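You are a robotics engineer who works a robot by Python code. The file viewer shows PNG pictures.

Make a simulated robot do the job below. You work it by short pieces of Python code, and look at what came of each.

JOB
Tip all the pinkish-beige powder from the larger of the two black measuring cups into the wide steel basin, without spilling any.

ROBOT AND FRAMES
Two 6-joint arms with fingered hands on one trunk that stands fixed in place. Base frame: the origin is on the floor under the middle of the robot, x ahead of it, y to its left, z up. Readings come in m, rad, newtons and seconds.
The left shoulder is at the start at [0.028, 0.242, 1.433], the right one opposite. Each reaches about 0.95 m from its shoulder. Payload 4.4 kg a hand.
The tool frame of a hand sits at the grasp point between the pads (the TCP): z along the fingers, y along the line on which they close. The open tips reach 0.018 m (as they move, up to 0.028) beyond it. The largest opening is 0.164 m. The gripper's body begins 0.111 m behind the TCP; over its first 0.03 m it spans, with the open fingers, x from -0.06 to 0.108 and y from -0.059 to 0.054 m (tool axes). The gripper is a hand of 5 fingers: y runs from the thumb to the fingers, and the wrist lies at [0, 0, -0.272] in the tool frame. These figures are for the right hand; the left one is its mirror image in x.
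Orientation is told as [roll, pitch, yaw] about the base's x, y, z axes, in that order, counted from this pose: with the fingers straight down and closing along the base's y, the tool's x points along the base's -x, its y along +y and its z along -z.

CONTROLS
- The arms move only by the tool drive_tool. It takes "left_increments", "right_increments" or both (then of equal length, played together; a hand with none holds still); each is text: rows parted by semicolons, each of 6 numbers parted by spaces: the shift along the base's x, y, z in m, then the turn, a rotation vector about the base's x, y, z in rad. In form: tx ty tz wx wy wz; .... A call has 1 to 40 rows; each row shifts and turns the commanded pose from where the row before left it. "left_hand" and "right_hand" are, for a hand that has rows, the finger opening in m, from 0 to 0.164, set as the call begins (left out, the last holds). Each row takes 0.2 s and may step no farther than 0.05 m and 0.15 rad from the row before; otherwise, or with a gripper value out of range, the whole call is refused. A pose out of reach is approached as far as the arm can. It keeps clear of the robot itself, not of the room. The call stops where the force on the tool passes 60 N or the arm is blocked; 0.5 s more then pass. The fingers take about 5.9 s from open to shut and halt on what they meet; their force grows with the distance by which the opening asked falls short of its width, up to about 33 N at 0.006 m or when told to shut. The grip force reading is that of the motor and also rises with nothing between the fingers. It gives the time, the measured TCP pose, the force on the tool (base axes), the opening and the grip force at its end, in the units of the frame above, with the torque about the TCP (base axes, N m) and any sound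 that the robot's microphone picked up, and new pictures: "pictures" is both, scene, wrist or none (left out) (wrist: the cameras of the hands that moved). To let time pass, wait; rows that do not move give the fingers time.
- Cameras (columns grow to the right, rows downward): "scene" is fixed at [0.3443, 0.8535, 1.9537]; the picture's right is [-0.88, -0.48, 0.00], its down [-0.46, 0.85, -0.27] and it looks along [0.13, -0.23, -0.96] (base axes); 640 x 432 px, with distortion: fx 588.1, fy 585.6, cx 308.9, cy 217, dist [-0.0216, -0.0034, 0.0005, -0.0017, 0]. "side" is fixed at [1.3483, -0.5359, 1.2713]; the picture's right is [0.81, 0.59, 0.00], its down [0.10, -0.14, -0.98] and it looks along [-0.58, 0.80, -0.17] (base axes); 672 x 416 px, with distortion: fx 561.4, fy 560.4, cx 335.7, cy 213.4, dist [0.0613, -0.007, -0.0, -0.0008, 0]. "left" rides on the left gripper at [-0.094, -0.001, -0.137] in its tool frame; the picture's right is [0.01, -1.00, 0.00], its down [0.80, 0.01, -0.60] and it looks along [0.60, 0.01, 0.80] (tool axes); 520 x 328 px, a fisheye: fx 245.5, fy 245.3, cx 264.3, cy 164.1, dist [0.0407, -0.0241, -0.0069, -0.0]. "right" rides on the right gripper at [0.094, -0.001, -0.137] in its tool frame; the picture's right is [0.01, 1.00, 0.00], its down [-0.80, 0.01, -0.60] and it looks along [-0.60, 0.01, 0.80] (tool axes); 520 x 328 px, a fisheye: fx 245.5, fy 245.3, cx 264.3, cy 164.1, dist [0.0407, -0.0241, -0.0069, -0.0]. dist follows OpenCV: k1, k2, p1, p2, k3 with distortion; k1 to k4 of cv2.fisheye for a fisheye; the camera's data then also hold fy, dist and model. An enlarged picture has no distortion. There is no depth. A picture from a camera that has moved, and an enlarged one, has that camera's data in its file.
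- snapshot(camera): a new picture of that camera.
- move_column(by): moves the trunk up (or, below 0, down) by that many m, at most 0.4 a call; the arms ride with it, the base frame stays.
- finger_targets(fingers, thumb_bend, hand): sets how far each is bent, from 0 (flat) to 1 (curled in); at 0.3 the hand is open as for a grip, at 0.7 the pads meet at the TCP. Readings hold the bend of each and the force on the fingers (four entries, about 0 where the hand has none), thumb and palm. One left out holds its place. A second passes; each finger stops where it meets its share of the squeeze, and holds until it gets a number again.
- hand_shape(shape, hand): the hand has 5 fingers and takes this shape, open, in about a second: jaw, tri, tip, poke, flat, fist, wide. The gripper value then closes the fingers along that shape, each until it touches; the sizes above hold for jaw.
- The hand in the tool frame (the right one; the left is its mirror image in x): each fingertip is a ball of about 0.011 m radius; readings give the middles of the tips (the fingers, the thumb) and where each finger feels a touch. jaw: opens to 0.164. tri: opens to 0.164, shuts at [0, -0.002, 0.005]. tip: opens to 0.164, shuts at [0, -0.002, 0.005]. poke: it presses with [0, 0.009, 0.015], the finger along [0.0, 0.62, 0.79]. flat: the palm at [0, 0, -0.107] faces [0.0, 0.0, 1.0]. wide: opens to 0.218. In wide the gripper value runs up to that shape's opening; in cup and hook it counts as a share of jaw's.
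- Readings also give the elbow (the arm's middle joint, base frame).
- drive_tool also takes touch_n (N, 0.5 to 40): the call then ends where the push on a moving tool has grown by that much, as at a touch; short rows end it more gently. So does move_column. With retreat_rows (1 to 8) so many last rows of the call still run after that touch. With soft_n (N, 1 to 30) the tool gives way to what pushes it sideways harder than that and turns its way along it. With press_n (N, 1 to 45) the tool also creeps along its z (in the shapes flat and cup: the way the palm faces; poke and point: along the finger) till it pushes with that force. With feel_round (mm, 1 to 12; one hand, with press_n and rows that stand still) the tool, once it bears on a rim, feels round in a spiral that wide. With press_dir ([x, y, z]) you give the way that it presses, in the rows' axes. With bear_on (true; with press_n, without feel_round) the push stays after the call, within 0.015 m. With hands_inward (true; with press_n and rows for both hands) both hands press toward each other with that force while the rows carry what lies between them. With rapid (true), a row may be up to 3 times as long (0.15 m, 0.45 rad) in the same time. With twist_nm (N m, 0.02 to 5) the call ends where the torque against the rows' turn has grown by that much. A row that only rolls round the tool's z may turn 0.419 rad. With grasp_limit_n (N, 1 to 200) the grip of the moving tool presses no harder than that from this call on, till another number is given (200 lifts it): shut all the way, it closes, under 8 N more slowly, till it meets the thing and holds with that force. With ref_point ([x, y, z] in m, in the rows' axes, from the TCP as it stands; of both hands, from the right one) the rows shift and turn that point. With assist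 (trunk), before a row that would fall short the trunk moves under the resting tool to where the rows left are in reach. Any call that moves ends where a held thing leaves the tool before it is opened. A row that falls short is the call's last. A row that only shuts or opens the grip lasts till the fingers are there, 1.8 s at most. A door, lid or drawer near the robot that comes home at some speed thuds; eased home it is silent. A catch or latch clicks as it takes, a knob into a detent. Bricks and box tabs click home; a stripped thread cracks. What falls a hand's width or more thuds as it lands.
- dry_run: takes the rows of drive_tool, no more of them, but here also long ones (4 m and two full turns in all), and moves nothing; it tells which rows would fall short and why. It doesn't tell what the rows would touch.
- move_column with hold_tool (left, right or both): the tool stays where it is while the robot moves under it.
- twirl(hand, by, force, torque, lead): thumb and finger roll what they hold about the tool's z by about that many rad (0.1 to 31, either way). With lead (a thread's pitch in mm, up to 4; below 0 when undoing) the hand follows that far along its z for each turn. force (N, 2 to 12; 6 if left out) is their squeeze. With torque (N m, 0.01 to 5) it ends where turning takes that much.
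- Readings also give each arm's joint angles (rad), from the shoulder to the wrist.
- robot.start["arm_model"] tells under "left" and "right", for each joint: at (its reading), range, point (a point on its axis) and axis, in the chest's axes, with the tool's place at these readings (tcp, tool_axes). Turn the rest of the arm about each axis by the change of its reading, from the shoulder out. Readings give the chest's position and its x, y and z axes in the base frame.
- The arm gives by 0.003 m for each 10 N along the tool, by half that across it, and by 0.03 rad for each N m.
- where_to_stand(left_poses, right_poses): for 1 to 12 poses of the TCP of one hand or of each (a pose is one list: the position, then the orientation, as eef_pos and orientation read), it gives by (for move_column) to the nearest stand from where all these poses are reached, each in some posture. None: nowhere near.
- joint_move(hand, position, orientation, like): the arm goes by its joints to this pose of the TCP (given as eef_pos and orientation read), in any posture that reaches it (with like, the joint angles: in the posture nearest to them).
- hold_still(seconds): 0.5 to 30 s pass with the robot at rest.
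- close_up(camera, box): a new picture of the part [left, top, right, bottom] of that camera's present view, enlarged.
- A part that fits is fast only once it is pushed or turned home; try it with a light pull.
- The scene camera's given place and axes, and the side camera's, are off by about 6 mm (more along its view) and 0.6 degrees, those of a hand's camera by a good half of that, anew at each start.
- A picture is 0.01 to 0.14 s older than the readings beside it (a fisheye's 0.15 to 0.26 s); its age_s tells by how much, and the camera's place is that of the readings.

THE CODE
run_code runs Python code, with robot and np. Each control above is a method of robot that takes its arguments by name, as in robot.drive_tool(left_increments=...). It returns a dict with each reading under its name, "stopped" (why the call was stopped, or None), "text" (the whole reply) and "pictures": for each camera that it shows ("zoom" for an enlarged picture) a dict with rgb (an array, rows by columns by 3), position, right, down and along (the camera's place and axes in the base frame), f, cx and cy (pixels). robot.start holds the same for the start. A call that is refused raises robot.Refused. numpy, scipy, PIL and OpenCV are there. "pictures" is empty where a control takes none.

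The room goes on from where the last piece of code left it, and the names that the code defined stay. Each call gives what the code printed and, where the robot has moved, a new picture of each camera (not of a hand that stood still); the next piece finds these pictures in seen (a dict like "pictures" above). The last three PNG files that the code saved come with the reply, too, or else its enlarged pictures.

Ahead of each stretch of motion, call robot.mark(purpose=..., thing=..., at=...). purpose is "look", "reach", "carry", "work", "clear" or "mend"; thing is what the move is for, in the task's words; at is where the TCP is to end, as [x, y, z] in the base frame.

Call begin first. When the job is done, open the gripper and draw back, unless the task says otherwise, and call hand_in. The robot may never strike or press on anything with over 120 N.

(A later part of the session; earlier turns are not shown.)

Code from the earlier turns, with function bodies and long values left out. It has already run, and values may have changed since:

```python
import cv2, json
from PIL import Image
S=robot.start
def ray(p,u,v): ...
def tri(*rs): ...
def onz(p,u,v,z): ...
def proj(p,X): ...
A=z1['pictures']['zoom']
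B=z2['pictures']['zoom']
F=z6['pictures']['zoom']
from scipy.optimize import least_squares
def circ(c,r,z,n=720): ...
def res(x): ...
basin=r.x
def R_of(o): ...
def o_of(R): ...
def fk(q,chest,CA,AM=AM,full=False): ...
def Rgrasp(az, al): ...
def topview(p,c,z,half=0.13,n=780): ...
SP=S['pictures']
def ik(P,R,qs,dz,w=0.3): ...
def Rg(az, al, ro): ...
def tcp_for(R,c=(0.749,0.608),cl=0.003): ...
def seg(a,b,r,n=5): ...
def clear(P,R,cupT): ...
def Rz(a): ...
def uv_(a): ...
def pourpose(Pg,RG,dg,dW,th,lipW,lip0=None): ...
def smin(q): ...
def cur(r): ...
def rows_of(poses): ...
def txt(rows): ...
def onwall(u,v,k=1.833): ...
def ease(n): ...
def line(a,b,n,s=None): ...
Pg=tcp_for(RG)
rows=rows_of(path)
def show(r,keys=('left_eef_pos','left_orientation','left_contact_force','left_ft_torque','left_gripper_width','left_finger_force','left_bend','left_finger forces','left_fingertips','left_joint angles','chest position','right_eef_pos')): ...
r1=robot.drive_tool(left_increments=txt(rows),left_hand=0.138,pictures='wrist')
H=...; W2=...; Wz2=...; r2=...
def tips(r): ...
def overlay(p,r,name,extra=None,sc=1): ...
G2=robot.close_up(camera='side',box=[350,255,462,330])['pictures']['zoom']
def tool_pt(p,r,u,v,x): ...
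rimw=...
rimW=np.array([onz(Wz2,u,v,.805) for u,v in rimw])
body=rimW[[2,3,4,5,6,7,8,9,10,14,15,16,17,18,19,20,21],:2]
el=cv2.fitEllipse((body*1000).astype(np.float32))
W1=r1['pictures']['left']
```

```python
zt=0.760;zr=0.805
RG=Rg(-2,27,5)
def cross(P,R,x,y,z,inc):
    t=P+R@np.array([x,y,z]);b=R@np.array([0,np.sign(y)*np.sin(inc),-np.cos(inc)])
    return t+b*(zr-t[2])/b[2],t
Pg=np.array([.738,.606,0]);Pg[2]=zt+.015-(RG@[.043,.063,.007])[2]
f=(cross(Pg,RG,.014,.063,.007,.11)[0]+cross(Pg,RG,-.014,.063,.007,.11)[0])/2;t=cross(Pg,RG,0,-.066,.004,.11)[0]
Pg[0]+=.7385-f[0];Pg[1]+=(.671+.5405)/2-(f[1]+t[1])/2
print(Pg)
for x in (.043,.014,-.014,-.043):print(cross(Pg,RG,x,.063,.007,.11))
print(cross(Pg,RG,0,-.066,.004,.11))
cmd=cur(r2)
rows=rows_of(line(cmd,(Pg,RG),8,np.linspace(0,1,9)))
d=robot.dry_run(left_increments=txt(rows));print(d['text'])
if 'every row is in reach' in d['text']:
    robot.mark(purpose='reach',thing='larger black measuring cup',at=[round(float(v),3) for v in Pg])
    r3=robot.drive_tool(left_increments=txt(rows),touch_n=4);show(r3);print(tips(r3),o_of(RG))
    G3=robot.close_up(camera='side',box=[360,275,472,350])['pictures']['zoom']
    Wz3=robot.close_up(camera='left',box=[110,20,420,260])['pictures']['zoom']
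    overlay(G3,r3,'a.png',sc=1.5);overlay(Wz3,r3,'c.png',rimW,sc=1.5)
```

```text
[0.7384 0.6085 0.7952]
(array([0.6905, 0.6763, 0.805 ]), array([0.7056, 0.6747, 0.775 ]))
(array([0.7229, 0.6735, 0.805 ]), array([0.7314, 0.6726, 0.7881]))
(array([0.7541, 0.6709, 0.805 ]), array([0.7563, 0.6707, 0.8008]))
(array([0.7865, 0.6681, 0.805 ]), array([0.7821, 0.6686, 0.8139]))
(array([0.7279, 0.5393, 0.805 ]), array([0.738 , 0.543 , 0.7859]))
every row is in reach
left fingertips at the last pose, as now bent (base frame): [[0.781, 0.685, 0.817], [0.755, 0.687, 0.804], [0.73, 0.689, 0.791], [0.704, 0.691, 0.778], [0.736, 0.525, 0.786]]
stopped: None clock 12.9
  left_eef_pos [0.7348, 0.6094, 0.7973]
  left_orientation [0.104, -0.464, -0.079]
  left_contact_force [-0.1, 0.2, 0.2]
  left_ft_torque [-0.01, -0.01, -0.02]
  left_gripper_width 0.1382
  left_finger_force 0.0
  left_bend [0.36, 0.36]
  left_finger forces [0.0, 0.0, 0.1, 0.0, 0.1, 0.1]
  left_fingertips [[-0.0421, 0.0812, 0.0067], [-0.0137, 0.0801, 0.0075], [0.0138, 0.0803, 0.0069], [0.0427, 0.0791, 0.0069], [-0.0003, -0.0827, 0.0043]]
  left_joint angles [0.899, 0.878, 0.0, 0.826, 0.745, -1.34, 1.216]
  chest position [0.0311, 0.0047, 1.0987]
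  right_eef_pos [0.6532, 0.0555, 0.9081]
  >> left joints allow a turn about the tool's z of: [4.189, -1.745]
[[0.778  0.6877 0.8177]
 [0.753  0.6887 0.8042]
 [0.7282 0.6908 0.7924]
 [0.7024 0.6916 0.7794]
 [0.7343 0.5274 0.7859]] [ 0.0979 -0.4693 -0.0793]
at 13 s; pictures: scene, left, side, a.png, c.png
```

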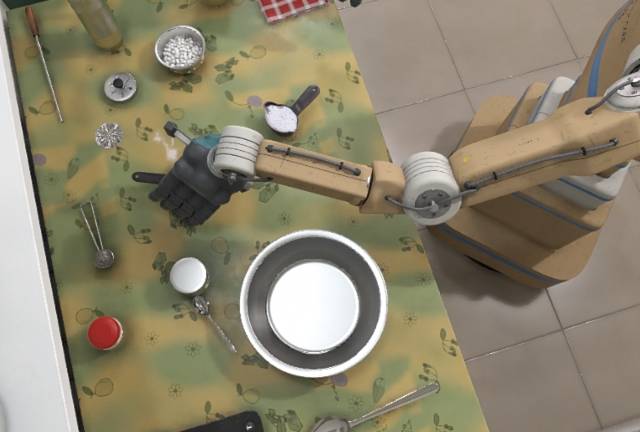

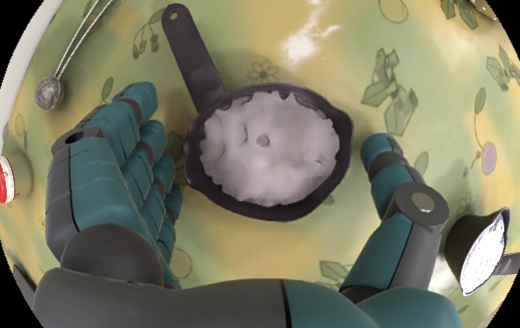

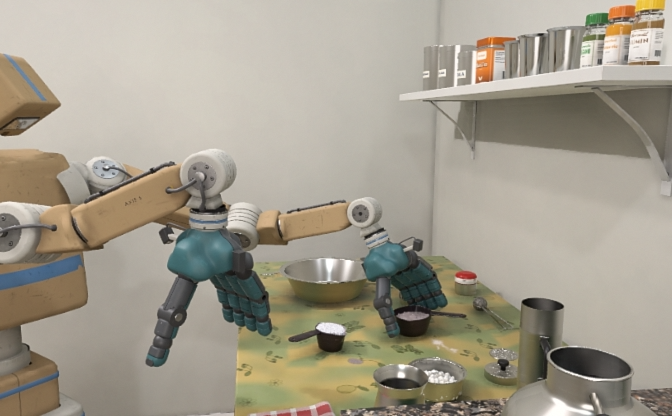

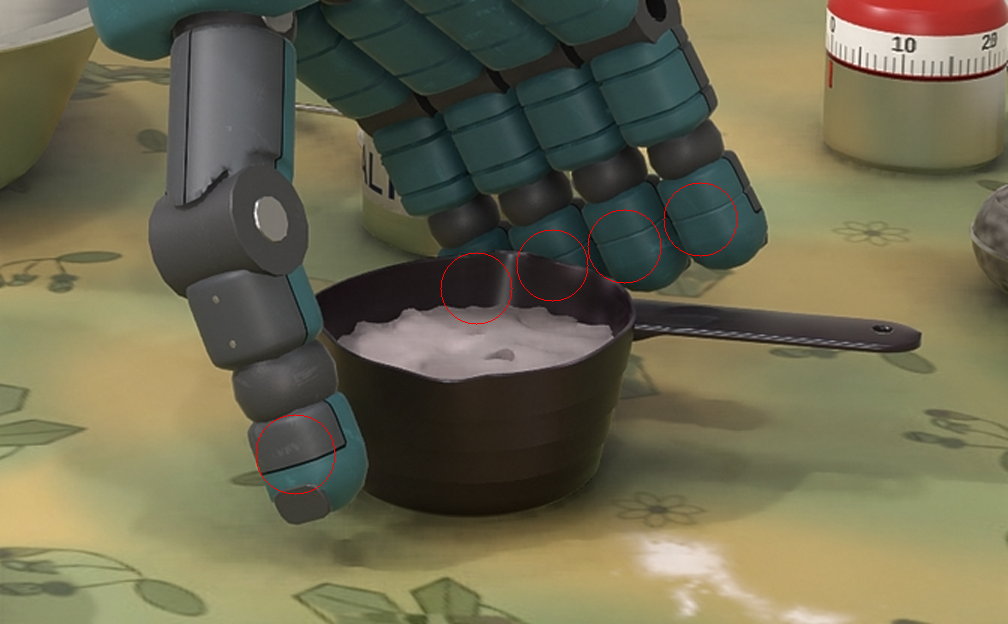

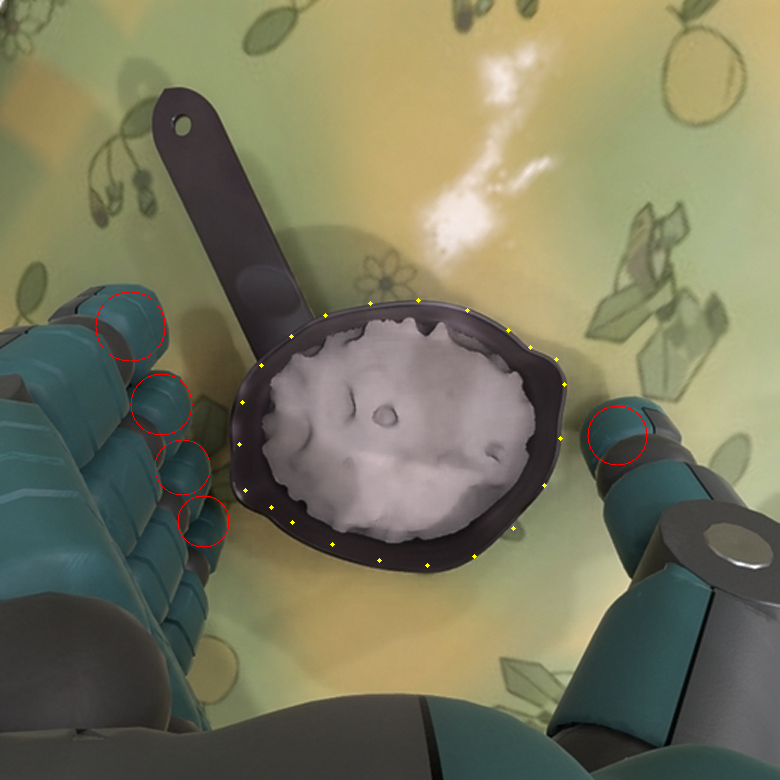

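```python
pts3=np.array([(236,498),(231,445),(235,398),(257,362),(290,334),(324,313),(370,301),(418,299),(468,308),(510,328),(535,347),(558,360),(566,385),(562,440),(547,488),(517,532),(477,562),(428,573),(377,568),(328,552),(287,530),(266,514)])/1.5
for z_ in (.805,.808,.811):
    Q=np.array([onz(Wz3,u,v,z_) for u,v in pts3]);print(z_,Q.min(0),Q.max(0),np.ptp(Q,axis=0),onz(Wz3,182/1.5,125/1.5,z_))
print(np.ptp(rimW,axis=0))
```

```text
0.805 [0.6897 0.5506 0.805 ] [0.783  0.6643 0.805 ] [0.0933 0.1138 0.    ] [0.8397 0.6695 0.805 ]
0.808 [0.691  0.5514 0.808 ] [0.7825 0.663  0.808 ] [0.0915 0.1116 0.    ] [0.8381 0.6681 0.808 ]
0.811 [0.6923 0.5522 0.811 ] [0.782  0.6616 0.811 ] [0.0897 0.1094 0.    ] [0.8366 0.6666 0.811 ]
[0.0899 0.1101 0.    ]
at 13 s; pictures: none, as the robot has not moved
```

```python
def dark(tv):
    g=cv2.GaussianBlur(tv,(3,3),0).astype(int)
    m=((g[...,1]-g[...,2])<8).astype(np.uint8)
    m=cv2.morphologyEx(m,cv2.MORPH_OPEN,np.ones((5,5),np.uint8))
    n,l=cv2.connectedComponents(m);return l==l[390,330]
tvs=[topview(p,(0.76,0.61),0.805) for p in (A,Wz2,Wz3)]
for tv in tvs:
    m=dark(tv*(tv.sum(2,keepdims=True)>0)+np.uint8([0,50,0])*(tv.sum(2,keepdims=True)==0))
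    ys,xs=np.nonzero(m);s=.26/779
    mm=m.copy();mm[:,420:]=0;y2,_=np.nonzero(mm)
    print('x',.63+xs.min()*s,.63+xs.max()*s,np.ptp(xs)*s,'y',.74-y2.max()*s,.74-y2.min()*s,np.ptp(y2)*s)
Image.fromarray(np.concatenate([t[130:640,120:720] for t in tvs],1)).save('tv.png')
tt=[topview(p,(0.78,0.58),0.760,half=.16) for p in (A,F,Wz2,Wz3)]
sift=cv2.SIFT_create(contrastThreshold=0.01)
ks=[sift.detectAndCompute(cv2.cvtColor(t,cv2.COLOR_RGB2GRAY),None) for t in tt]
for i,j in ((0,2),(1,2),(0,3),(1,3),(2,3)):
    ms=[a for a,b in cv2.BFMatcher().knnMatch(ks[i][1],ks[j][1],k=2) if a.distance<.8*b.distance]
    a=np.float32([ks[i][0][m.queryIdx].pt for m in ms]);b=np.float32([ks[j][0][m.trainIdx].pt for m in ms])
    M,inl=cv2.estimateAffinePartial2D(a,b,ransacReprojThreshold=2.5);print(i,j,inl.sum(),np.hypot(M[0,0],M[0,1]))
print(Wz2['position'],Wz3['position'])
```

```text
x 0.7050962772785623 0.8592939666238768 0.1541976893453145 y 0.5520924261874198 0.6629011553273427 0.11080872913992297
x 0.6934146341463414 0.8476123234916559 0.1541976893453145 y 0.5514249037227215 0.6625673940949935 0.11114249037227214
x 0.6907445442875482 0.8499486521181001 0.15920410783055197 y 0.5510911424903723 0.6659050064184853 0.11481386392811296
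0 2 149 0.9969631322900494
1 2 149 0.9965701616368288
0 3 152 1.017491285552614
1 3 162 1.0167768637858068
2 3 190 1.0203498885296858
[0.7289 0.5786 1.038 ] [0.7576 0.5925 0.9617]
at 13 s; pictures: tv.png
```

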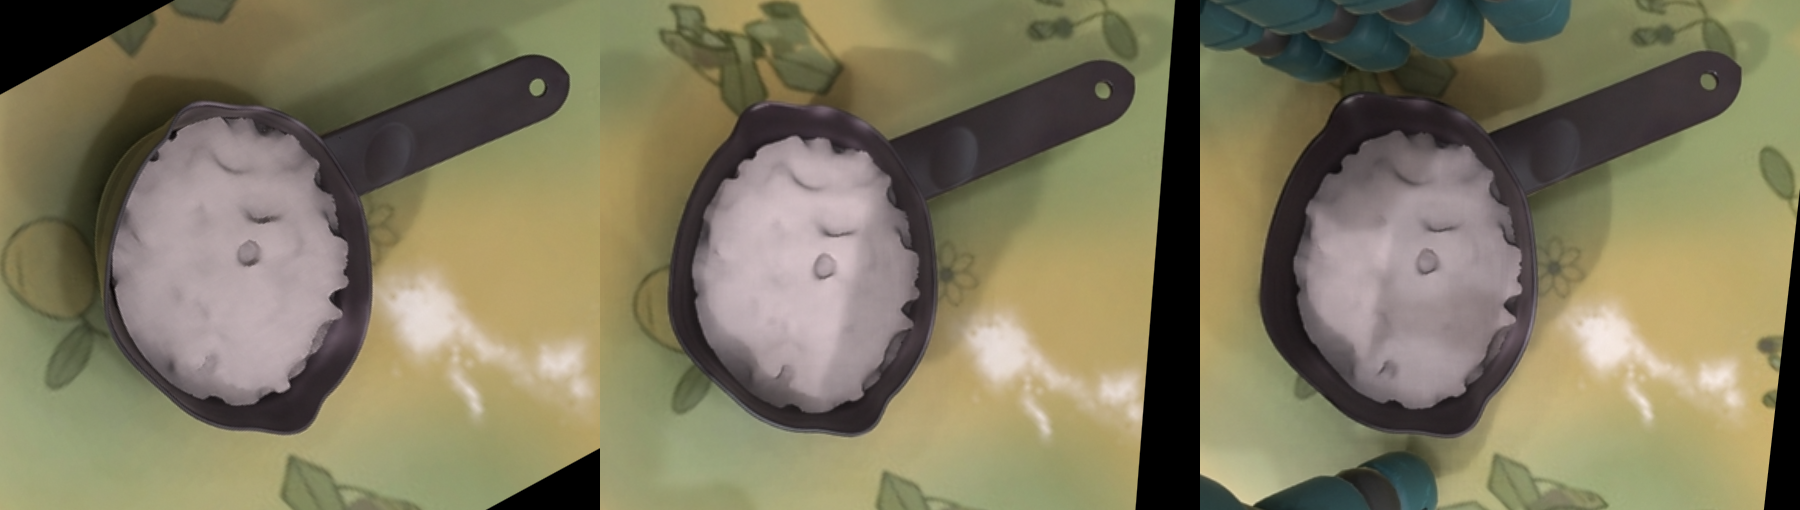

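```python
rows=np.zeros((10,6));rows[:2,0]=.00125;rows[:2,1]=-.0005
r4=robot.drive_tool(left_increments=txt(rows),left_hand=0.085,grasp_limit_n=22);show(r4)
G4=robot.close_up(camera='side',box=[360,275,472,350])['pictures']['zoom']
Wz4=robot.close_up(camera='left',box=[110,20,420,260])['pictures']['zoom']
print([k for k in r4 if 'left' in k])
```

```text
stopped: None clock 15.0
  left_eef_pos [0.738, 0.607, 0.7958]
  left_orientation [0.104, -0.464, -0.079]
  left_contact_force [-0.3, -0.4, 0.1]
  left_ft_torque [-0.02, 0.04, 0.0]
  left_gripper_width 0.0904
  left_finger_force 22.4
  left_bend [0.49, 0.47]
  left_finger forces [0.0, 19.2, 2.7, 0.0, 23.3, 0.0]
  left_fingertips [[-0.0436, 0.055, 0.0063], [-0.0144, 0.0549, 0.0057], [0.0143, 0.0545, 0.0059], [0.0424, 0.0545, 0.007], [-0.0008, -0.0626, 0.0029]]
  left_joint angles [0.909, 0.871, 0.0, 0.812, 0.738, -1.335, 1.211]
  chest position [0.0304, 0.0047, 1.0991]
  right_eef_pos [0.6534, 0.0556, 0.9081]
  >> left_touch: [-, [-0.0132, 0.0489, -0.0015], [0.0115, 0.0519, -0.0137], -, [-0.0023, -0.0511, 0.0025]]
  >> left joints allow a turn about the tool's z of: [4.189, -1.745]
['left_eef_pos', 'left_orientation', 'left_contact_force', 'left_mean force', 'left_ft_torque', 'left_gripper_width', 'left_finger_force', 'left_shape', 'left_bend', 'left_finger forces', 'left_fingertips', 'left_touch', 'left_joint angles', 'left_elbow', "left joints allow a turn about the tool's z of", 'trunk travel left (down, up)']
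at 16 s; pictures: scene, left, side, 050_zoom.png, 051_zoom.png
```

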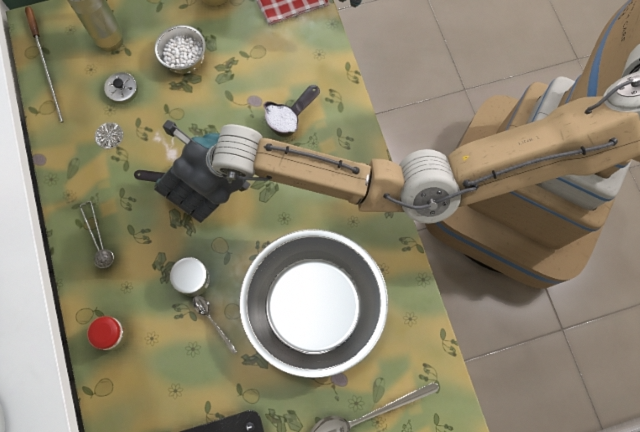

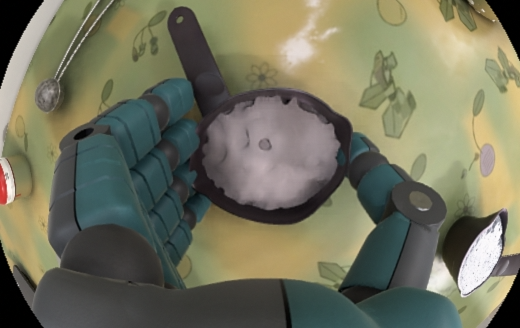

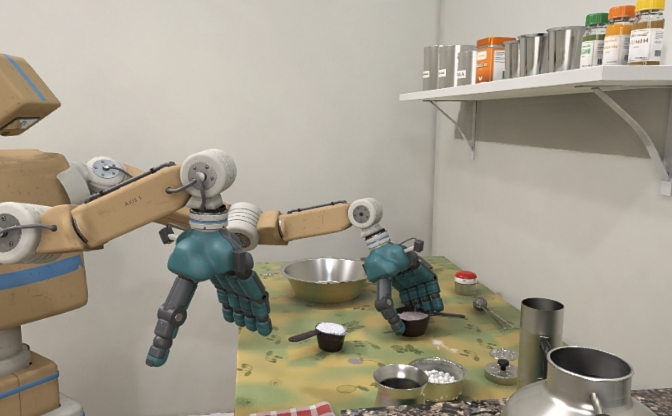

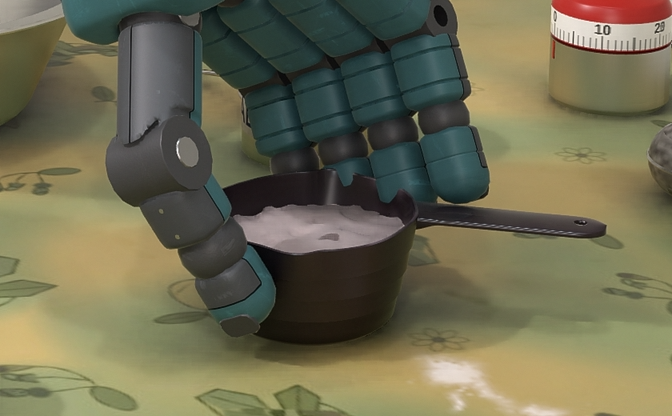

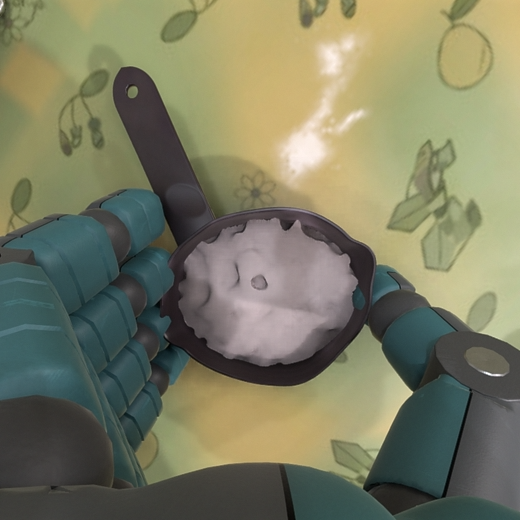

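```python
robot.mark(purpose='carry',thing='larger black measuring cup',at=[0.738,0.607,0.936])
r5=robot.move_column(by=0.14);show(r5);print(r5['chest axes'])
G5=robot.close_up(camera='side',box=[355,215,477,300])['pictures']['zoom']
Wz5=robot.close_up(camera='left',box=[110,20,420,260])['pictures']['zoom']
```

```text
stopped: None clock 19.4
  left_eef_pos [0.7394, 0.6061, 0.9356]
  left_orientation [0.093, -0.467, -0.078]
  left_contact_force [0.0, 0.8, -2.2]
  left_ft_torque [-0.03, 0.03, -0.05]
  left_gripper_width 0.0904
  left_finger_force 21.8
  left_bend [0.49, 0.47]
  left_finger forces [0.0, 20.0, 2.8, 0.1, 24.2, 0.0]
  left_fingertips [[-0.0434, 0.0549, 0.0072], [-0.0137, 0.0561, 0.0075], [0.0141, 0.0543, 0.0066], [0.0431, 0.0551, 0.0073], [-0.0008, -0.0626, 0.0029]]
  left_joint angles [0.946, 0.826, 0.0, 0.665, 0.698, -1.292, 1.148]
  chest position [0.017, 0.006, 1.2392]
  right_eef_pos [0.6515, 0.0562, 1.0476]
  >> left_touch: [-, [-0.0132, 0.049, -0.0013], [0.0109, 0.0513, -0.0126], -, [-0.0027, -0.0504, 0.0017]]
[[0.9995, -0.0002, -0.0305], [0.0001, 1.0, -0.0045], [0.0305, 0.0045, 0.9995]]
at 20 s; pictures: scene, right, left, side, 054_zoom.png, 055_zoom.png
```

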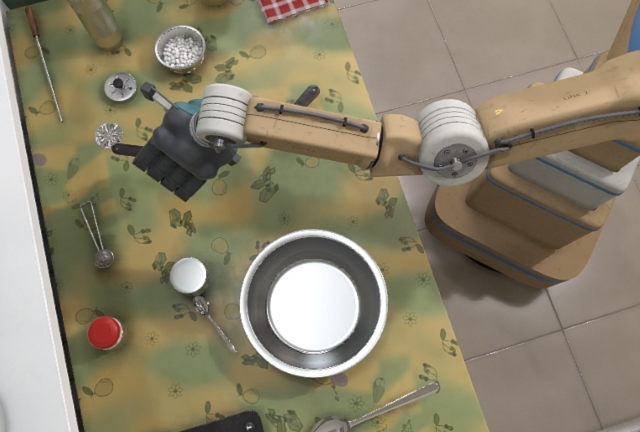

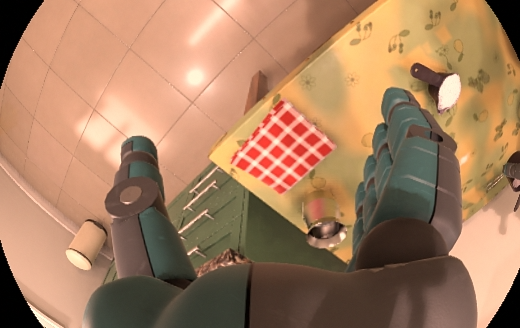

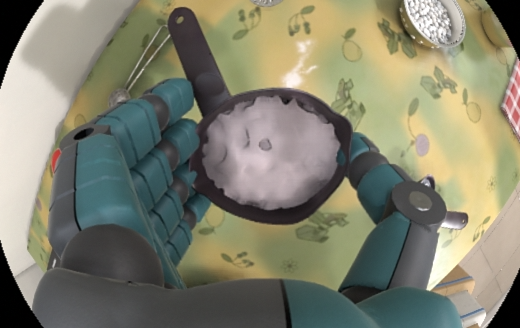

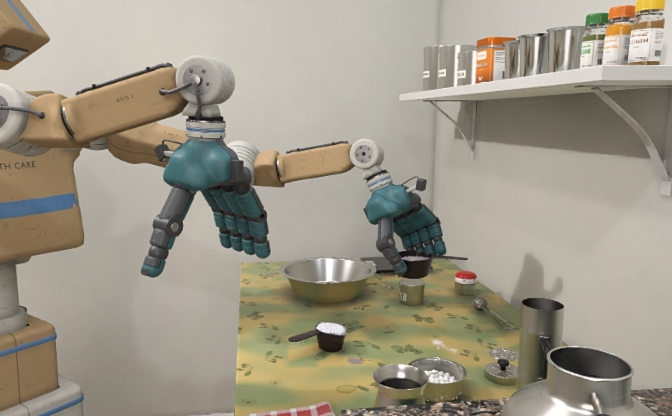

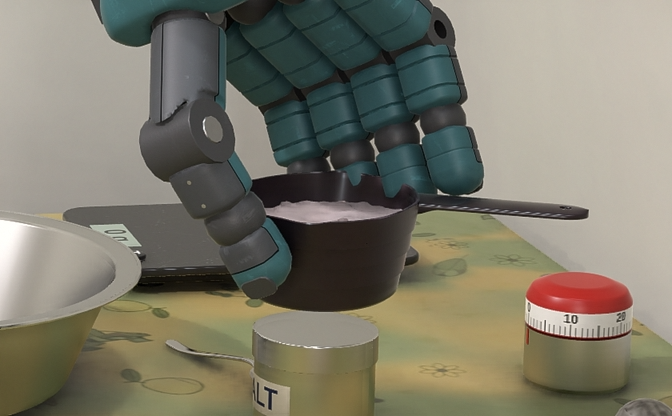

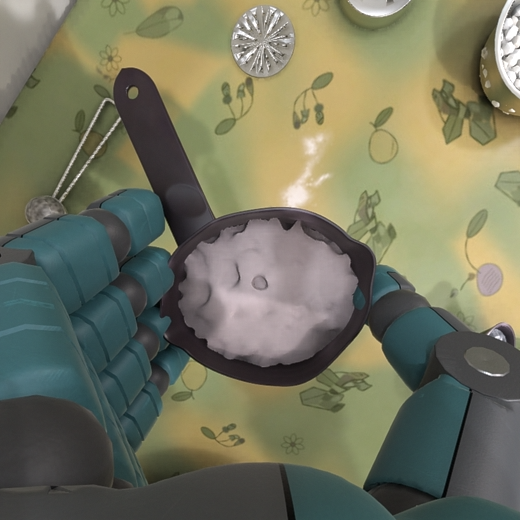

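```python
bp=np.array([onz(W1,(u+.5)/2-.5,(v+.5)/2-.5,.83) for u,v in [(368,482),(465,401),(581,495),(395,423),(548,433),(383,545),(568,547)]])
rr=least_squares(lambda x:np.linalg.norm(bp[:,:2]-x[:2],axis=1)-x[2],[.4,.72,.14]);print('basin by hand cam',rr.x,rr.fun)
bc=(rr.x[:2]+basin[:2]+[-.011,-.0005])/2;print(bc)
OB=np.concatenate([circ(bc,r_,z_,160) for r_,z_ in [(.14,.831),(.133,.831),(.126,.831),(.122,.823),(.118,.815),(.114,.808),(.11,.8),(.1,.78),(.09,.765)]]+[circ((.633,.794),r_,.818,30) for r_ in (.035,.02,0)]+[circ((.64,.41),r_,.815,30) for r_ in (.04,.02,0)]+[circ((.61,.33),.02,.81,10)])
# cup pose in the hand
P5,R5=cur(r5)
pts5=[(163,336),(163,305),(166,272),(178,247),(197,230),(216,218),(245,209),(278,206),(312,211),(340,225),(355,239),(369,247),(376,265),(374,298),(363,330),(345,358),(318,380),(290,387),(255,384),(222,374),(195,358),(180,347)]
for z_ in (.945,.948,.951):
    Q=np.array([onz(Wz5,u,v,z_) for u,v in pts5]);print(z_,(Q.min(0)+Q.max(0))/2,np.ptp(Q,axis=0),onz(Wz5,132,92,z_))
zr5=.9475
rim5=np.array([onz(Wz5,u,v,zr5) for u,v in pts5]);c5=(rim5.min(0)+rim5.max(0))/2
base5=c5+(rim5-c5)*.76-[0,0,.046]
hd=[onz(Wz5,u,v,zr5)-[0,0,.004] for u,v in [(216,218),(143,72),(178,247),(114,85)]]
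hand5=np.array([a+(b-a)*t for a,b in ((hd[0],hd[1]),(hd[2],hd[3])) for t in np.linspace(0,1,10)])
cupT=(np.r_[rim5,base5,hand5]-P5)@R5
print('handle rel',np.array(hd)-c5,'tips rel',tips(r5)-c5)
chest0=np.array(r5['chest position']);CA0=np.array(r5['chest axes']).T
q5=np.array(r5['left_joint angles']);print(fk(q5,chest0,CA0)[0],P5)
dg=-24
lip0=c5+.047*uv_(dg)
for dW in (-62,-72):
    q=np.array([.0,1.4,0,1.2,1.7,-1.2,0.0]);print('dW',dW)
    for th,zl,fo in [(0,.90,-.01),(15,.885,-.01),(30,.875,-.01),(45,.87,-.01),(60,.87,-.01),(75,.87,-.01),(90,.87,-.01),(105,.88,-.01),(115,.895,-.005),(125,.92,0),(135,.95,0)]:
        P,R=pourpose(P5,R5,dg,dW,th,np.r_[bc,zl]+fo*uv_(dW)-.01*uv_(dW+90),lip0)
        q,e=ik(P,R,q,0);pts=fk(q,chest0,CA0,full=True)[2]
        print(th,P.round(3),q.round(2),round(e,3),round(smin(q),3),np.round(clear(P,R,cupT),3),'elb',pts[3].round(2),'wr',pts[5].round(2))
```

```text
basin by hand cam [0.4019 0.7309 0.1444] [-0.0052  0.0004  0.0011 -0.0024  0.0048  0.0068 -0.0056]
[0.3981 0.7276]
0.945 [0.7382 0.6049 0.945 ] [0.092  0.1093 0.    ] [0.8396 0.6624 0.945 ]
0.948 [0.7386 0.6046 0.948 ] [0.0902 0.1072 0.    ] [0.8381 0.6611 0.948 ]
0.951 [0.7391 0.6044 0.951 ] [0.0885 0.1051 0.    ] [0.8366 0.6597 0.951 ]
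handle rel [[ 0.0415  0.0214 -0.004 ]
 [ 0.1075  0.0504 -0.004 ]
 [ 0.0288  0.0414 -0.004 ]
 [ 0.1034  0.0649 -0.004 ]] tips rel [[ 0.0447  0.0535  0.0058]
 [ 0.0185  0.0568 -0.0077]
 [-0.0068  0.0569 -0.0196]
 [-0.0322  0.0597 -0.0332]
 [ 0.0006 -0.0608 -0.0193]]
[0.7321 0.6031 0.9443] [0.7394 0.6061 0.9356]
dW -62
0 [0.364 0.774 0.888] [-0.06  1.42  0.    0.82  1.99 -1.3  -0.02] 0.0 0.045 [0.018 0.042 0.086] elb [0.05 0.59 1.18] wr [0.26 0.84 1.13]
15 [0.363 0.775 0.886] [-0.22  1.52  0.    1.13  1.81 -1.11  0.24] 0.0 0.052 [0.027 0.039 0.088] elb [0.03 0.6  1.22] wr [0.29 0.78 1.15]
30 [0.364 0.774 0.888] [-0.23  1.55  0.    1.36  1.44 -1.12  0.55] 0.0 0.054 [0.044 0.046 0.086] elb [0.03 0.6  1.23] wr [0.32 0.72 1.15]
45 [0.367 0.769 0.895] [-0.12  1.44  0.    1.51  1.01 -1.35  0.74] 0.0 0.065 [0.046 0.041 0.089] elb [0.04 0.59 1.19] wr [0.35 0.65 1.14]
60 [0.37  0.762 0.905] [ 0.02  1.24  0.    1.61  0.58 -1.66  0.73] 0.0 0.08 [0.051 0.039 0.098] elb [0.06 0.58 1.13] wr [0.39 0.59 1.12]
75 [0.375 0.753 0.912] [ 0.12  1.01  0.    1.62  0.09 -1.85  0.57] 0.0 0.096 [0.058 0.039 0.107] elb [0.09 0.54 1.06] wr [0.41 0.54 1.08]
90 [0.38  0.743 0.917] [ 0.18  0.79  0.    1.56 -0.39 -1.87  0.39] 0.0 0.117 [0.037 0.038 0.107] elb [0.11 0.49 1.  ] wr [0.44 0.5  1.02]
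105 [0.386 0.732 0.928] [ 0.21  0.64  0.    1.45 -0.8  -1.82  0.3 ] 0.0 0.124 [0.006 0.044 0.076] elb [0.12 0.45 0.97] wr [0.45 0.47 0.97]
115 [0.393 0.72  0.942] [ 0.23  0.57  0.    1.37 -1.04 -1.78  0.28] 0.0 0.119 [-0.005  0.057  0.064] elb [0.13 0.43 0.95] wr [0.46 0.46 0.94]
125 [0.399 0.709 0.965] [ 0.25  0.52  0.    1.3  -1.24 -1.75  0.26] 0.0 0.112 [-0.007  0.079  0.064] elb [0.14 0.41 0.95] wr [0.46 0.45 0.91]
135 [0.402 0.702 0.992] [ 0.25  0.51  0.    1.24 -1.41 -1.73  0.24] 0.0 0.106 [0.    0.109 0.071] elb [0.14 0.41 0.95] wr [0.46 0.45 0.9 ]
dW -72
0 [0.373 0.779 0.888] [ 0.28  1.33  0.    0.5   1.72 -1.53 -0.3 ] 0.0 0.026 [0.018 0.042 0.086] elb [0.11 0.58 1.17] wr [0.28 0.86 1.13]
15 [0.372 0.78  0.886] [-0.06  1.44  0.    1.    1.73 -1.25  0.01] 0.0 0.053 [0.027 0.039 0.088] elb [0.05 0.59 1.19] wr [0.3  0.8  1.15]
30 [0.373 0.779 0.888] [-0.2   1.52  0.    1.3   1.48 -1.12  0.31] 0.0 0.057 [0.044 0.046 0.086] elb [0.03 0.6  1.22] wr [0.32 0.73 1.15]
45 [0.374 0.774 0.895] [-0.18  1.49  0.    1.51  1.08 -1.22  0.59] 0.0 0.061 [0.046 0.041 0.089] elb [0.03 0.6  1.21] wr [0.34 0.66 1.14]
60 [0.377 0.767 0.905] [-0.09  1.33  0.    1.66  0.65 -1.49  0.66] 0.0 0.074 [0.051 0.039 0.098] elb [0.04 0.59 1.15] wr [0.36 0.6  1.12]
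75 [0.38  0.757 0.912] [ 0.    1.09  0.    1.72  0.18 -1.71  0.55] 0.0 0.09 [0.058 0.039 0.107] elb [0.05 0.56 1.08] wr [0.38 0.54 1.08]
90 [0.383 0.746 0.917] [ 0.05  0.85  0.    1.69 -0.32 -1.76  0.38] 0.0 0.11 [0.037 0.038 0.107] elb [0.07 0.51 1.01] wr [0.4  0.5  1.02]
105 [0.387 0.734 0.928] [ 0.08  0.67  0.    1.61 -0.76 -1.7   0.29] 0.0 0.126 [0.006 0.044 0.076] elb [0.08 0.46 0.97] wr [0.41 0.47 0.97]
115 [0.391 0.721 0.942] [ 0.09  0.59  0.    1.54 -1.01 -1.66  0.26] 0.0 0.126 [-0.006  0.057  0.064] elb [0.08 0.44 0.95] wr [0.41 0.45 0.94]
125 [0.395 0.709 0.965] [ 0.1   0.54  0.    1.49 -1.22 -1.63  0.25] 0.0 0.122 [-0.007  0.079  0.064] elb [0.09 0.42 0.94] wr [0.41 0.44 0.91]
135 [0.398 0.702 0.992] [ 0.1   0.53  0.    1.43 -1.4  -1.6   0.26] 0.0 0.117 [0.    0.109 0.071] elb [0.09 0.42 0.94] wr [0.41 0.45 0.9 ]
at 20 s; pictures: none, as the robot has not moved
```

```python
from scipy.interpolate import PchipInterpolator as PC
dW=-65
TH=[0,15,30,45,60,75,90,105,115,125,135];ZL=[.90,.885,.872,.862,.858,.858,.866,.897,.923,.948,.972]
zl=PC(TH,ZL)
lipxy=np.r_[bc,0]-.018*uv_(dW)-.005*uv_(dW+90)
def pp(th): return pourpose(P5,R5,dg,dW,th,lipxy+[0,0,float(zl(th))],lip0)
def sm(t): t=np.clip(t,0,1);return t*t*(3-2*t)
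N=27;path=[]
for i in range(N+1):
    s=sm(i/24);th=12*sm((i-19)/8)
    L=lip0+(lipxy-lip0)*s;L[2]=lip0[2]+(float(zl(12))-lip0[2])*sm((i-11)/16)
    path.append(pourpose(P5,R5,dg,dg+(dW-dg)*s,th,L,lip0))
q=q5;mc=1
for P,R in path:
    q2,e=ik(P,R,q,0);c_=clear(P,R,cupT);mc=min(mc,*c_)
    print(P.round(3),q2.round(2),round(e,3),round(smin(q2),3),np.round(c_,3));q=q2
for th in range(15,136,10):print(th,np.round(clear(*pp(th),cupT),3))
rows=rows_of(path)
d=robot.dry_run(left_increments=txt(rows_of(path+[pp(t) for t in range(20,131,10)])));print(d['text'],mc)
if 'every row is in reach' in d['text'] and mc>.015:
    robot.mark(purpose='carry',thing='larger black measuring cup',at=[round(float(v),3) for v in path[-1][0]])
    r6=robot.drive_tool(left_increments=txt(rows));show(r6);print(path[-1][0],o_of(path[-1][1]))
    G6=robot.close_up(camera='side',box=[250,200,410,320])['pictures']['zoom']
    H6=robot.close_up(camera='scene',box=[210,215,450,395])['pictures']['zoom']
    Wz6=robot.close_up(camera='left',box=[110,20,420,260])['pictures']['zoom']
```

```text
[0.739 0.606 0.936] [ 1.02  0.81  0.    0.51  0.68 -1.24  1.08] 0.0 0.037 [0.131 0.163 0.133]
[0.737 0.607 0.936] [ 1.01  0.81  0.    0.53  0.69 -1.24  1.08] 0.0 0.039 [0.13  0.162 0.133]
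[0.732 0.61  0.936] [ 0.98  0.82  0.    0.57  0.71 -1.26  1.08] 0.0 0.043 [0.126 0.157 0.133]
[0.723 0.614 0.936] [ 0.94  0.84  0.    0.62  0.74 -1.28  1.08] 0.0 0.049 [0.12  0.151 0.133]
[0.711 0.62  0.936] [ 0.89  0.87  0.    0.68  0.78 -1.3   1.07] 0.0 0.055 [0.112 0.142 0.133]
[0.697 0.627 0.936] [ 0.84  0.9   0.    0.75  0.83 -1.32  1.05] 0.0 0.061 [0.104 0.132 0.133]
[0.68  0.635 0.936] [ 0.78  0.94  0.    0.8   0.89 -1.34  1.02] 0.0 0.065 [0.096 0.122 0.133]
[0.662 0.644 0.936] [ 0.73  0.98  0.    0.86  0.97 -1.35  0.99] 0.0 0.069 [0.089 0.113 0.133]
[0.641 0.654 0.936] [ 0.66  1.03  0.    0.9   1.04 -1.35  0.95] 0.0 0.071 [0.084 0.105 0.133]
[0.62  0.664 0.936] [ 0.6   1.08  0.    0.94  1.13 -1.35  0.91] 0.0 0.072 [0.082 0.09  0.133]
[0.598 0.675 0.936] [ 0.54  1.13  0.    0.96  1.21 -1.35  0.85] 0.0 0.072 [0.077 0.077 0.133]
[0.575 0.686 0.936] [ 0.47  1.18  0.    0.98  1.31 -1.34  0.79] 0.0 0.07 [0.068 0.071 0.133]
[0.551 0.698 0.935] [ 0.41  1.22  0.    0.99  1.4  -1.33  0.71] 0.0 0.068 [0.063 0.07  0.133]
[0.528 0.709 0.933] [ 0.34  1.27  0.    0.98  1.49 -1.32  0.63] 0.0 0.065 [0.06  0.068 0.131]
[0.506 0.72  0.93 ] [ 0.28  1.31  0.    0.97  1.57 -1.31  0.54] 0.0 0.062 [0.057 0.065 0.128]
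[0.484 0.73  0.926] [ 0.23  1.34  0.    0.95  1.65 -1.31  0.45] 0.0 0.058 [0.054 0.061 0.124]
[0.463 0.74  0.922] [ 0.18  1.36  0.    0.92  1.72 -1.31  0.35] 0.0 0.055 [0.052 0.062 0.119]
[0.443 0.75  0.917] [ 0.15  1.37  0.    0.89  1.77 -1.32  0.26] 0.0 0.052 [0.048 0.065 0.114]
[0.425 0.758 0.911] [ 0.12  1.38  0.    0.85  1.81 -1.33  0.17] 0.0 0.049 [0.043 0.065 0.109]
[0.409 0.766 0.906] [ 0.11  1.38  0.    0.8   1.84 -1.35  0.09] 0.0 0.046 [0.036 0.06  0.103]
[0.395 0.772 0.901] [ 0.09  1.39  0.    0.77  1.85 -1.37  0.03] 0.0 0.044 [0.03  0.054 0.099]
[0.383 0.778 0.896] [ 0.07  1.39  0.    0.77  1.86 -1.36 -0.01] 0.0 0.044 [0.026 0.048 0.096]
[0.375 0.782 0.893] [ 0.03  1.4   0.    0.8   1.86 -1.34 -0.02] 0.0 0.045 [0.023 0.042 0.094]
[0.369 0.785 0.89 ] [-0.01  1.42  0.    0.84  1.85 -1.31 -0.01] 0.0 0.046 [0.022 0.038 0.093]
[0.367 0.786 0.888] [-0.04  1.43  0.    0.89  1.83 -1.28  0.02] 0.0 0.048 [0.023 0.036 0.093]
[0.367 0.786 0.887] [-0.07  1.44  0.    0.93  1.81 -1.25  0.05] 0.0 0.05 [0.023 0.035 0.091]
[0.367 0.786 0.886] [-0.08  1.45  0.    0.96  1.8  -1.23  0.08] 0.0 0.051 [0.024 0.035 0.09 ]
[0.367 0.786 0.886] [-0.09  1.45  0.    0.98  1.79 -1.22  0.08] 0.0 0.052 [0.024 0.035 0.09 ]
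15 [0.027 0.035 0.088]
25 [0.036 0.038 0.084]
35 [0.043 0.037 0.082]
45 [0.041 0.032 0.081]
55 [0.042 0.03  0.084]
65 [0.045 0.029 0.089]
75 [0.049 0.028 0.095]
85 [0.042 0.029 0.105]
95 [0.026 0.034 0.097]
105 [0.022 0.052 0.093]
115 [0.021 0.074 0.092]
125 [0.021 0.1   0.092]
135 [0.026 0.126 0.093]
every row is in reach
left fingertips at the last pose, as now bent (base frame): [[0.456, 0.749, 0.979], [0.451, 0.741, 1.006], [0.445, 0.732, 1.033], [0.44, 0.724, 1.06], [0.336, 0.72, 0.992]] 0.022424751523563886
stopped: None clock 26.4
  left_eef_pos [0.3664, 0.7873, 0.8868]
  left_orientation [0.164, -0.272, -0.82]
  left_contact_force [-0.4, 0.5, -0.6]
  left_ft_torque [0.02, 0.0, 0.01]
  left_gripper_width 0.0903
  left_finger_force 22.0
  left_bend [0.49, 0.47]
  left_finger forces [0.0, 20.1, 2.6, 0.0, 24.2, 0.0]
  left_fingertips [[-0.0434, 0.0549, 0.0072], [-0.0137, 0.0561, 0.0075], [0.0141, 0.0543, 0.0066], [0.0431, 0.0551, 0.0073], [-0.0008, -0.0626, 0.0029]]
  left_joint angles [-0.169, 1.501, 0.0, 1.031, 1.869, -1.176, 0.099]
  chest position [0.0129, 0.0069, 1.2386]
  right_eef_pos [0.6509, 0.0553, 1.0495]
  >> left_touch: [-, [-0.0125, 0.0495, -0.0009], [0.0097, 0.0503, -0.0123], -, [-0.0026, -0.0513, 0.0022]]
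  >> left joints allow a turn about the tool's z of: [2.967, -2.793]
[0.367  0.7862 0.8859] [ 0.1652 -0.2686 -0.8197]
at 27 s; pictures: scene, left, side, 059_zoom.png, 060_zoom.png, 061_zoom.png
```

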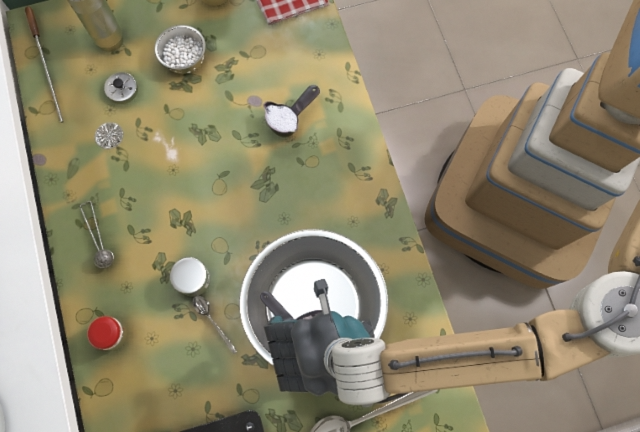

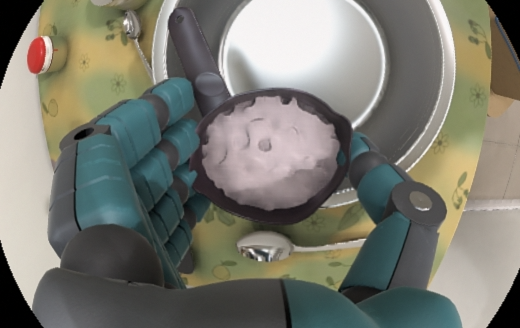

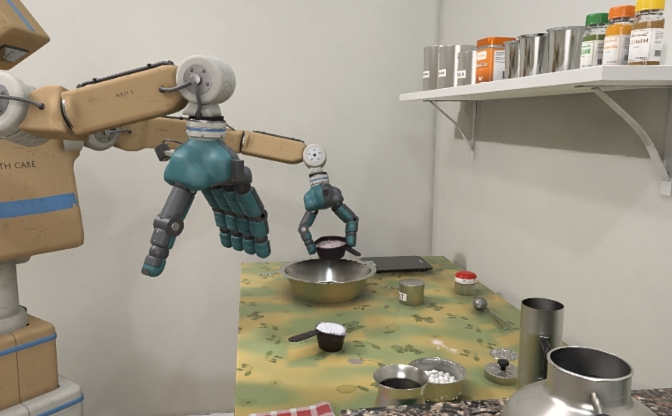

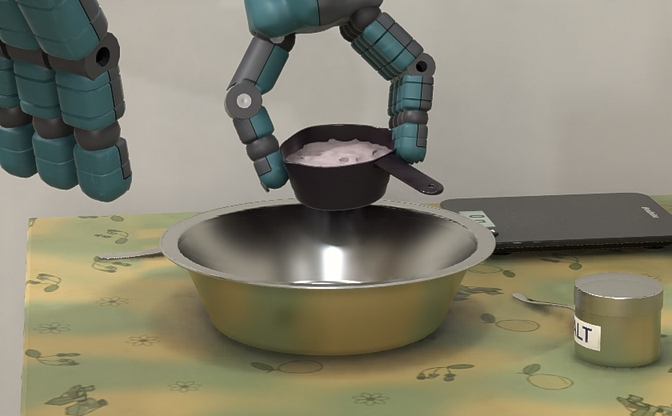

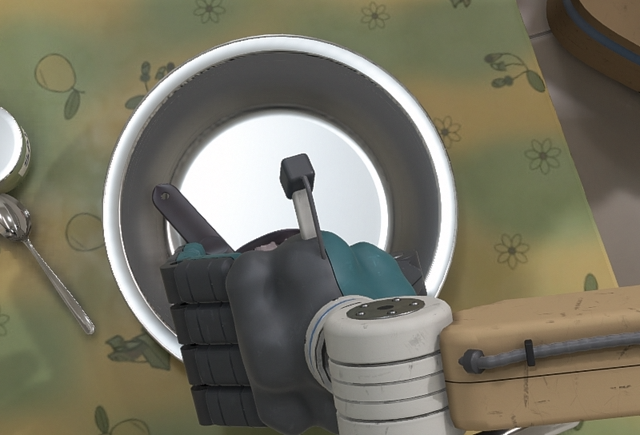

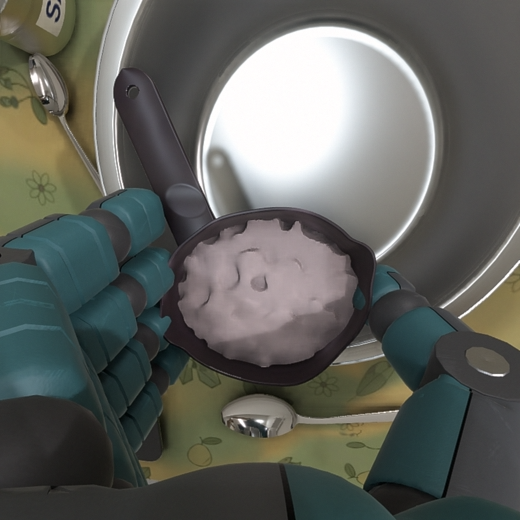

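```python
Wn=seen['left']
bp=np.array([onz(Wn,u,v,.83) for u,v in [(152,60),(162,8),(455,65),(438,5),(438,140),(340,205)]])
rr=least_squares(lambda x:np.linalg.norm(bp[:,:2]-x[:2],axis=1)-x[2],[.4,.72,.14]);print('basin by hand cam',rr.x,rr.fun,bc)
if np.linalg.norm(rr.x[:2]-bc)<.012:
    steps=[1,2]+[2.5]*6+[2]*3+[1.5]*19+[1,.5]
    ths=12+np.r_[0,np.cumsum(steps)];print(ths[-1])
    path=[pp(t) for t in ths]
    robot.mark(purpose='work',thing='pinkish-beige powder into the wide steel basin',at=[round(float(v),3) for v in path[-1][0]])
    r7=robot.drive_tool(left_increments=txt(rows_of(path)),pictures='wrist');show(r7);print(path[-1][0],o_of(path[-1][1]));thc=ths[-1]
    G7=robot.close_up(camera='side',box=[250,200,410,320])['pictures']['zoom']
    H7=robot.close_up(camera='scene',box=[210,215,450,395])['pictures']['zoom']
    Wz7=robot.close_up(camera='left',box=[110,0,420,240])['pictures']['zoom']
```

```text
basin by hand cam [0.3974 0.7265 0.1427] [ 0.0005  0.0003  0.0005 -0.0024  0.0035 -0.0025] [0.3981 0.7276]
66.0
stopped: None clock 33.6
  left_eef_pos [0.374, 0.7699, 0.8953]
  left_orientation [0.479, 0.623, -0.768]
  left_contact_force [-0.8, 0.7, -0.8]
  left_ft_torque [-0.03, 0.0, -0.02]
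  left_gripper_width 0.0903
  left_finger_force 21.5
  left_bend [0.49, 0.47]
  left_finger forces [0.0, 20.0, 2.7, 0.0, 24.4, 0.0]
  left_fingertips [[-0.0434, 0.0549, 0.0072], [-0.0137, 0.0561, 0.0075], [0.0141, 0.0543, 0.0066], [0.0431, 0.0551, 0.0073], [-0.0008, -0.0626, 0.0029]]
  left_joint angles [0.002, 1.19, 0.0, 1.644, 0.424, -1.674, 0.675]
  chest position [0.0132, 0.0063, 1.2392]
  right_eef_pos [0.6534, 0.0555, 1.049]
  >> left_touch: [-, [-0.0133, 0.0487, -0.0014], [0.0104, 0.0509, -0.013], -, [-0.0019, -0.051, 0.0037]]
  >> left joints allow a turn about the tool's z of: [3.665, -2.269]
[0.3748 0.7696 0.8959] [ 0.4793  0.6257 -0.7573]
at 35 s; pictures: scene, left, side, 064_zoom.png, 065_zoom.png, 066_zoom.png
```

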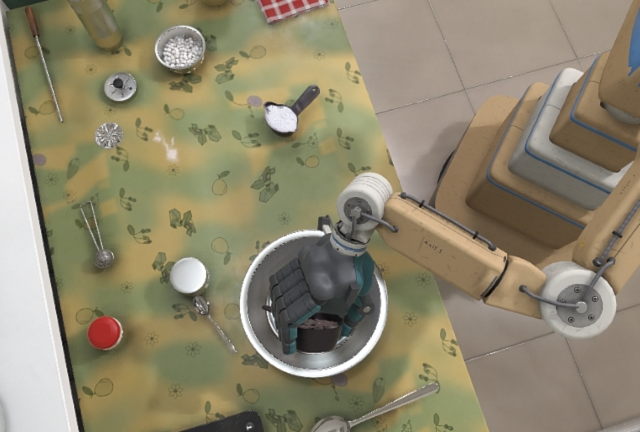

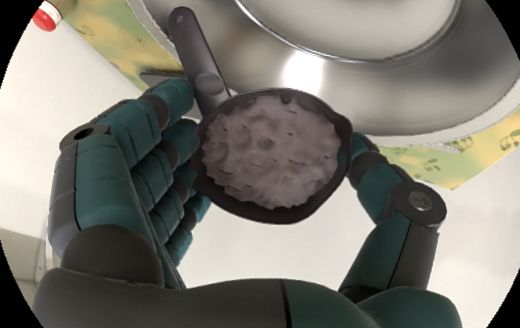

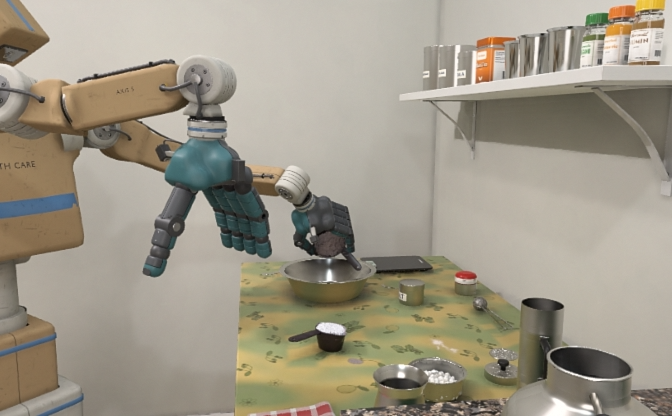

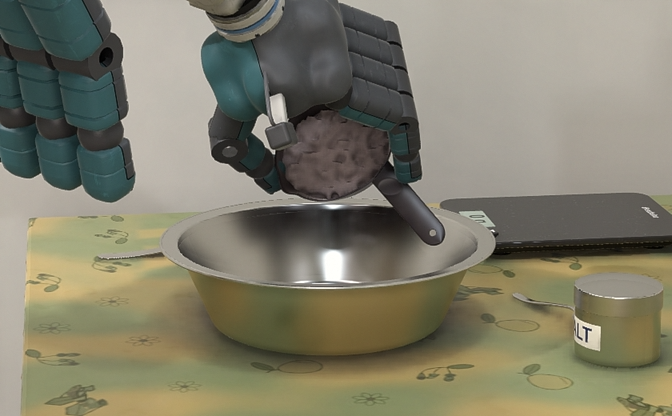

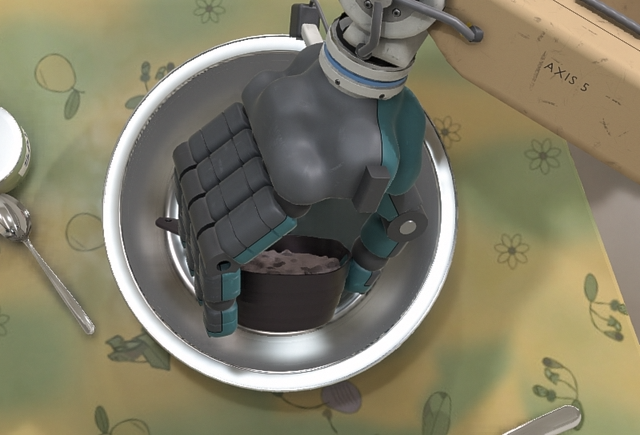

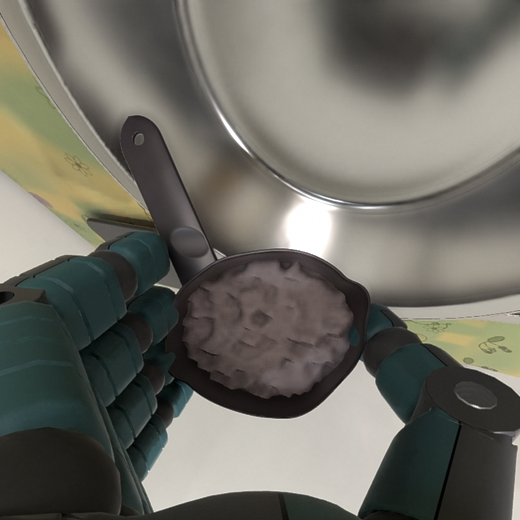

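```python
steps=[.5]+[1]*27+[.5]
ths=thc+np.r_[0,np.cumsum(steps)];print(ths[-1])
path=[pp(t) for t in ths]
robot.mark(purpose='work',thing='pinkish-beige powder into the wide steel basin',at=[round(float(v),3) for v in path[-1][0]])
r8=robot.drive_tool(left_increments=txt(rows_of(path)));show(r8);print(path[-1][0],o_of(path[-1][1]));thc=ths[-1]
G8=robot.close_up(camera='side',box=[250,200,410,320])['pictures']['zoom']
H8=robot.close_up(camera='scene',box=[210,215,450,395])['pictures']['zoom']
Wz8=robot.close_up(camera='left',box=[110,0,420,240])['pictures']['zoom']
```

```text
94.0
stopped: None clock 42.4
  left_eef_pos [0.3816, 0.7503, 0.9201]
  left_orientation [0.846, 1.051, -0.486]
  left_contact_force [0.0, -0.2, -1.0]
  left_ft_torque [-0.03, -0.01, -0.01]
  left_gripper_width 0.0903
  left_finger_force 21.7
  left_bend [0.49, 0.47]
  left_finger forces [0.0, 20.0, 2.6, 0.0, 24.2, 0.0]
  left_fingertips [[-0.0434, 0.0549, 0.0072], [-0.0137, 0.0561, 0.0075], [0.0141, 0.0543, 0.0066], [0.0431, 0.0551, 0.0073], [-0.0008, -0.0626, 0.0029]]
  left_joint angles [0.126, 0.792, 0.0, 1.609, -0.463, -1.831, 0.367]
  chest position [0.0135, 0.0053, 1.2409]
  right_eef_pos [0.6533, 0.0554, 1.0489]
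  >> left_touch: [-, [-0.0125, 0.0485, -0.0011], [0.0105, 0.0513, -0.0135], -, [-0.0024, -0.0508, 0.003]]
  >> left joints allow a turn about the tool's z of: [3.316, -2.618]
[0.3838 0.7503 0.919 ] [ 0.8388  1.057  -0.4817]
at 43 s; pictures: scene, left, side, 069_zoom.png, 070_zoom.png, 071_zoom.png
```

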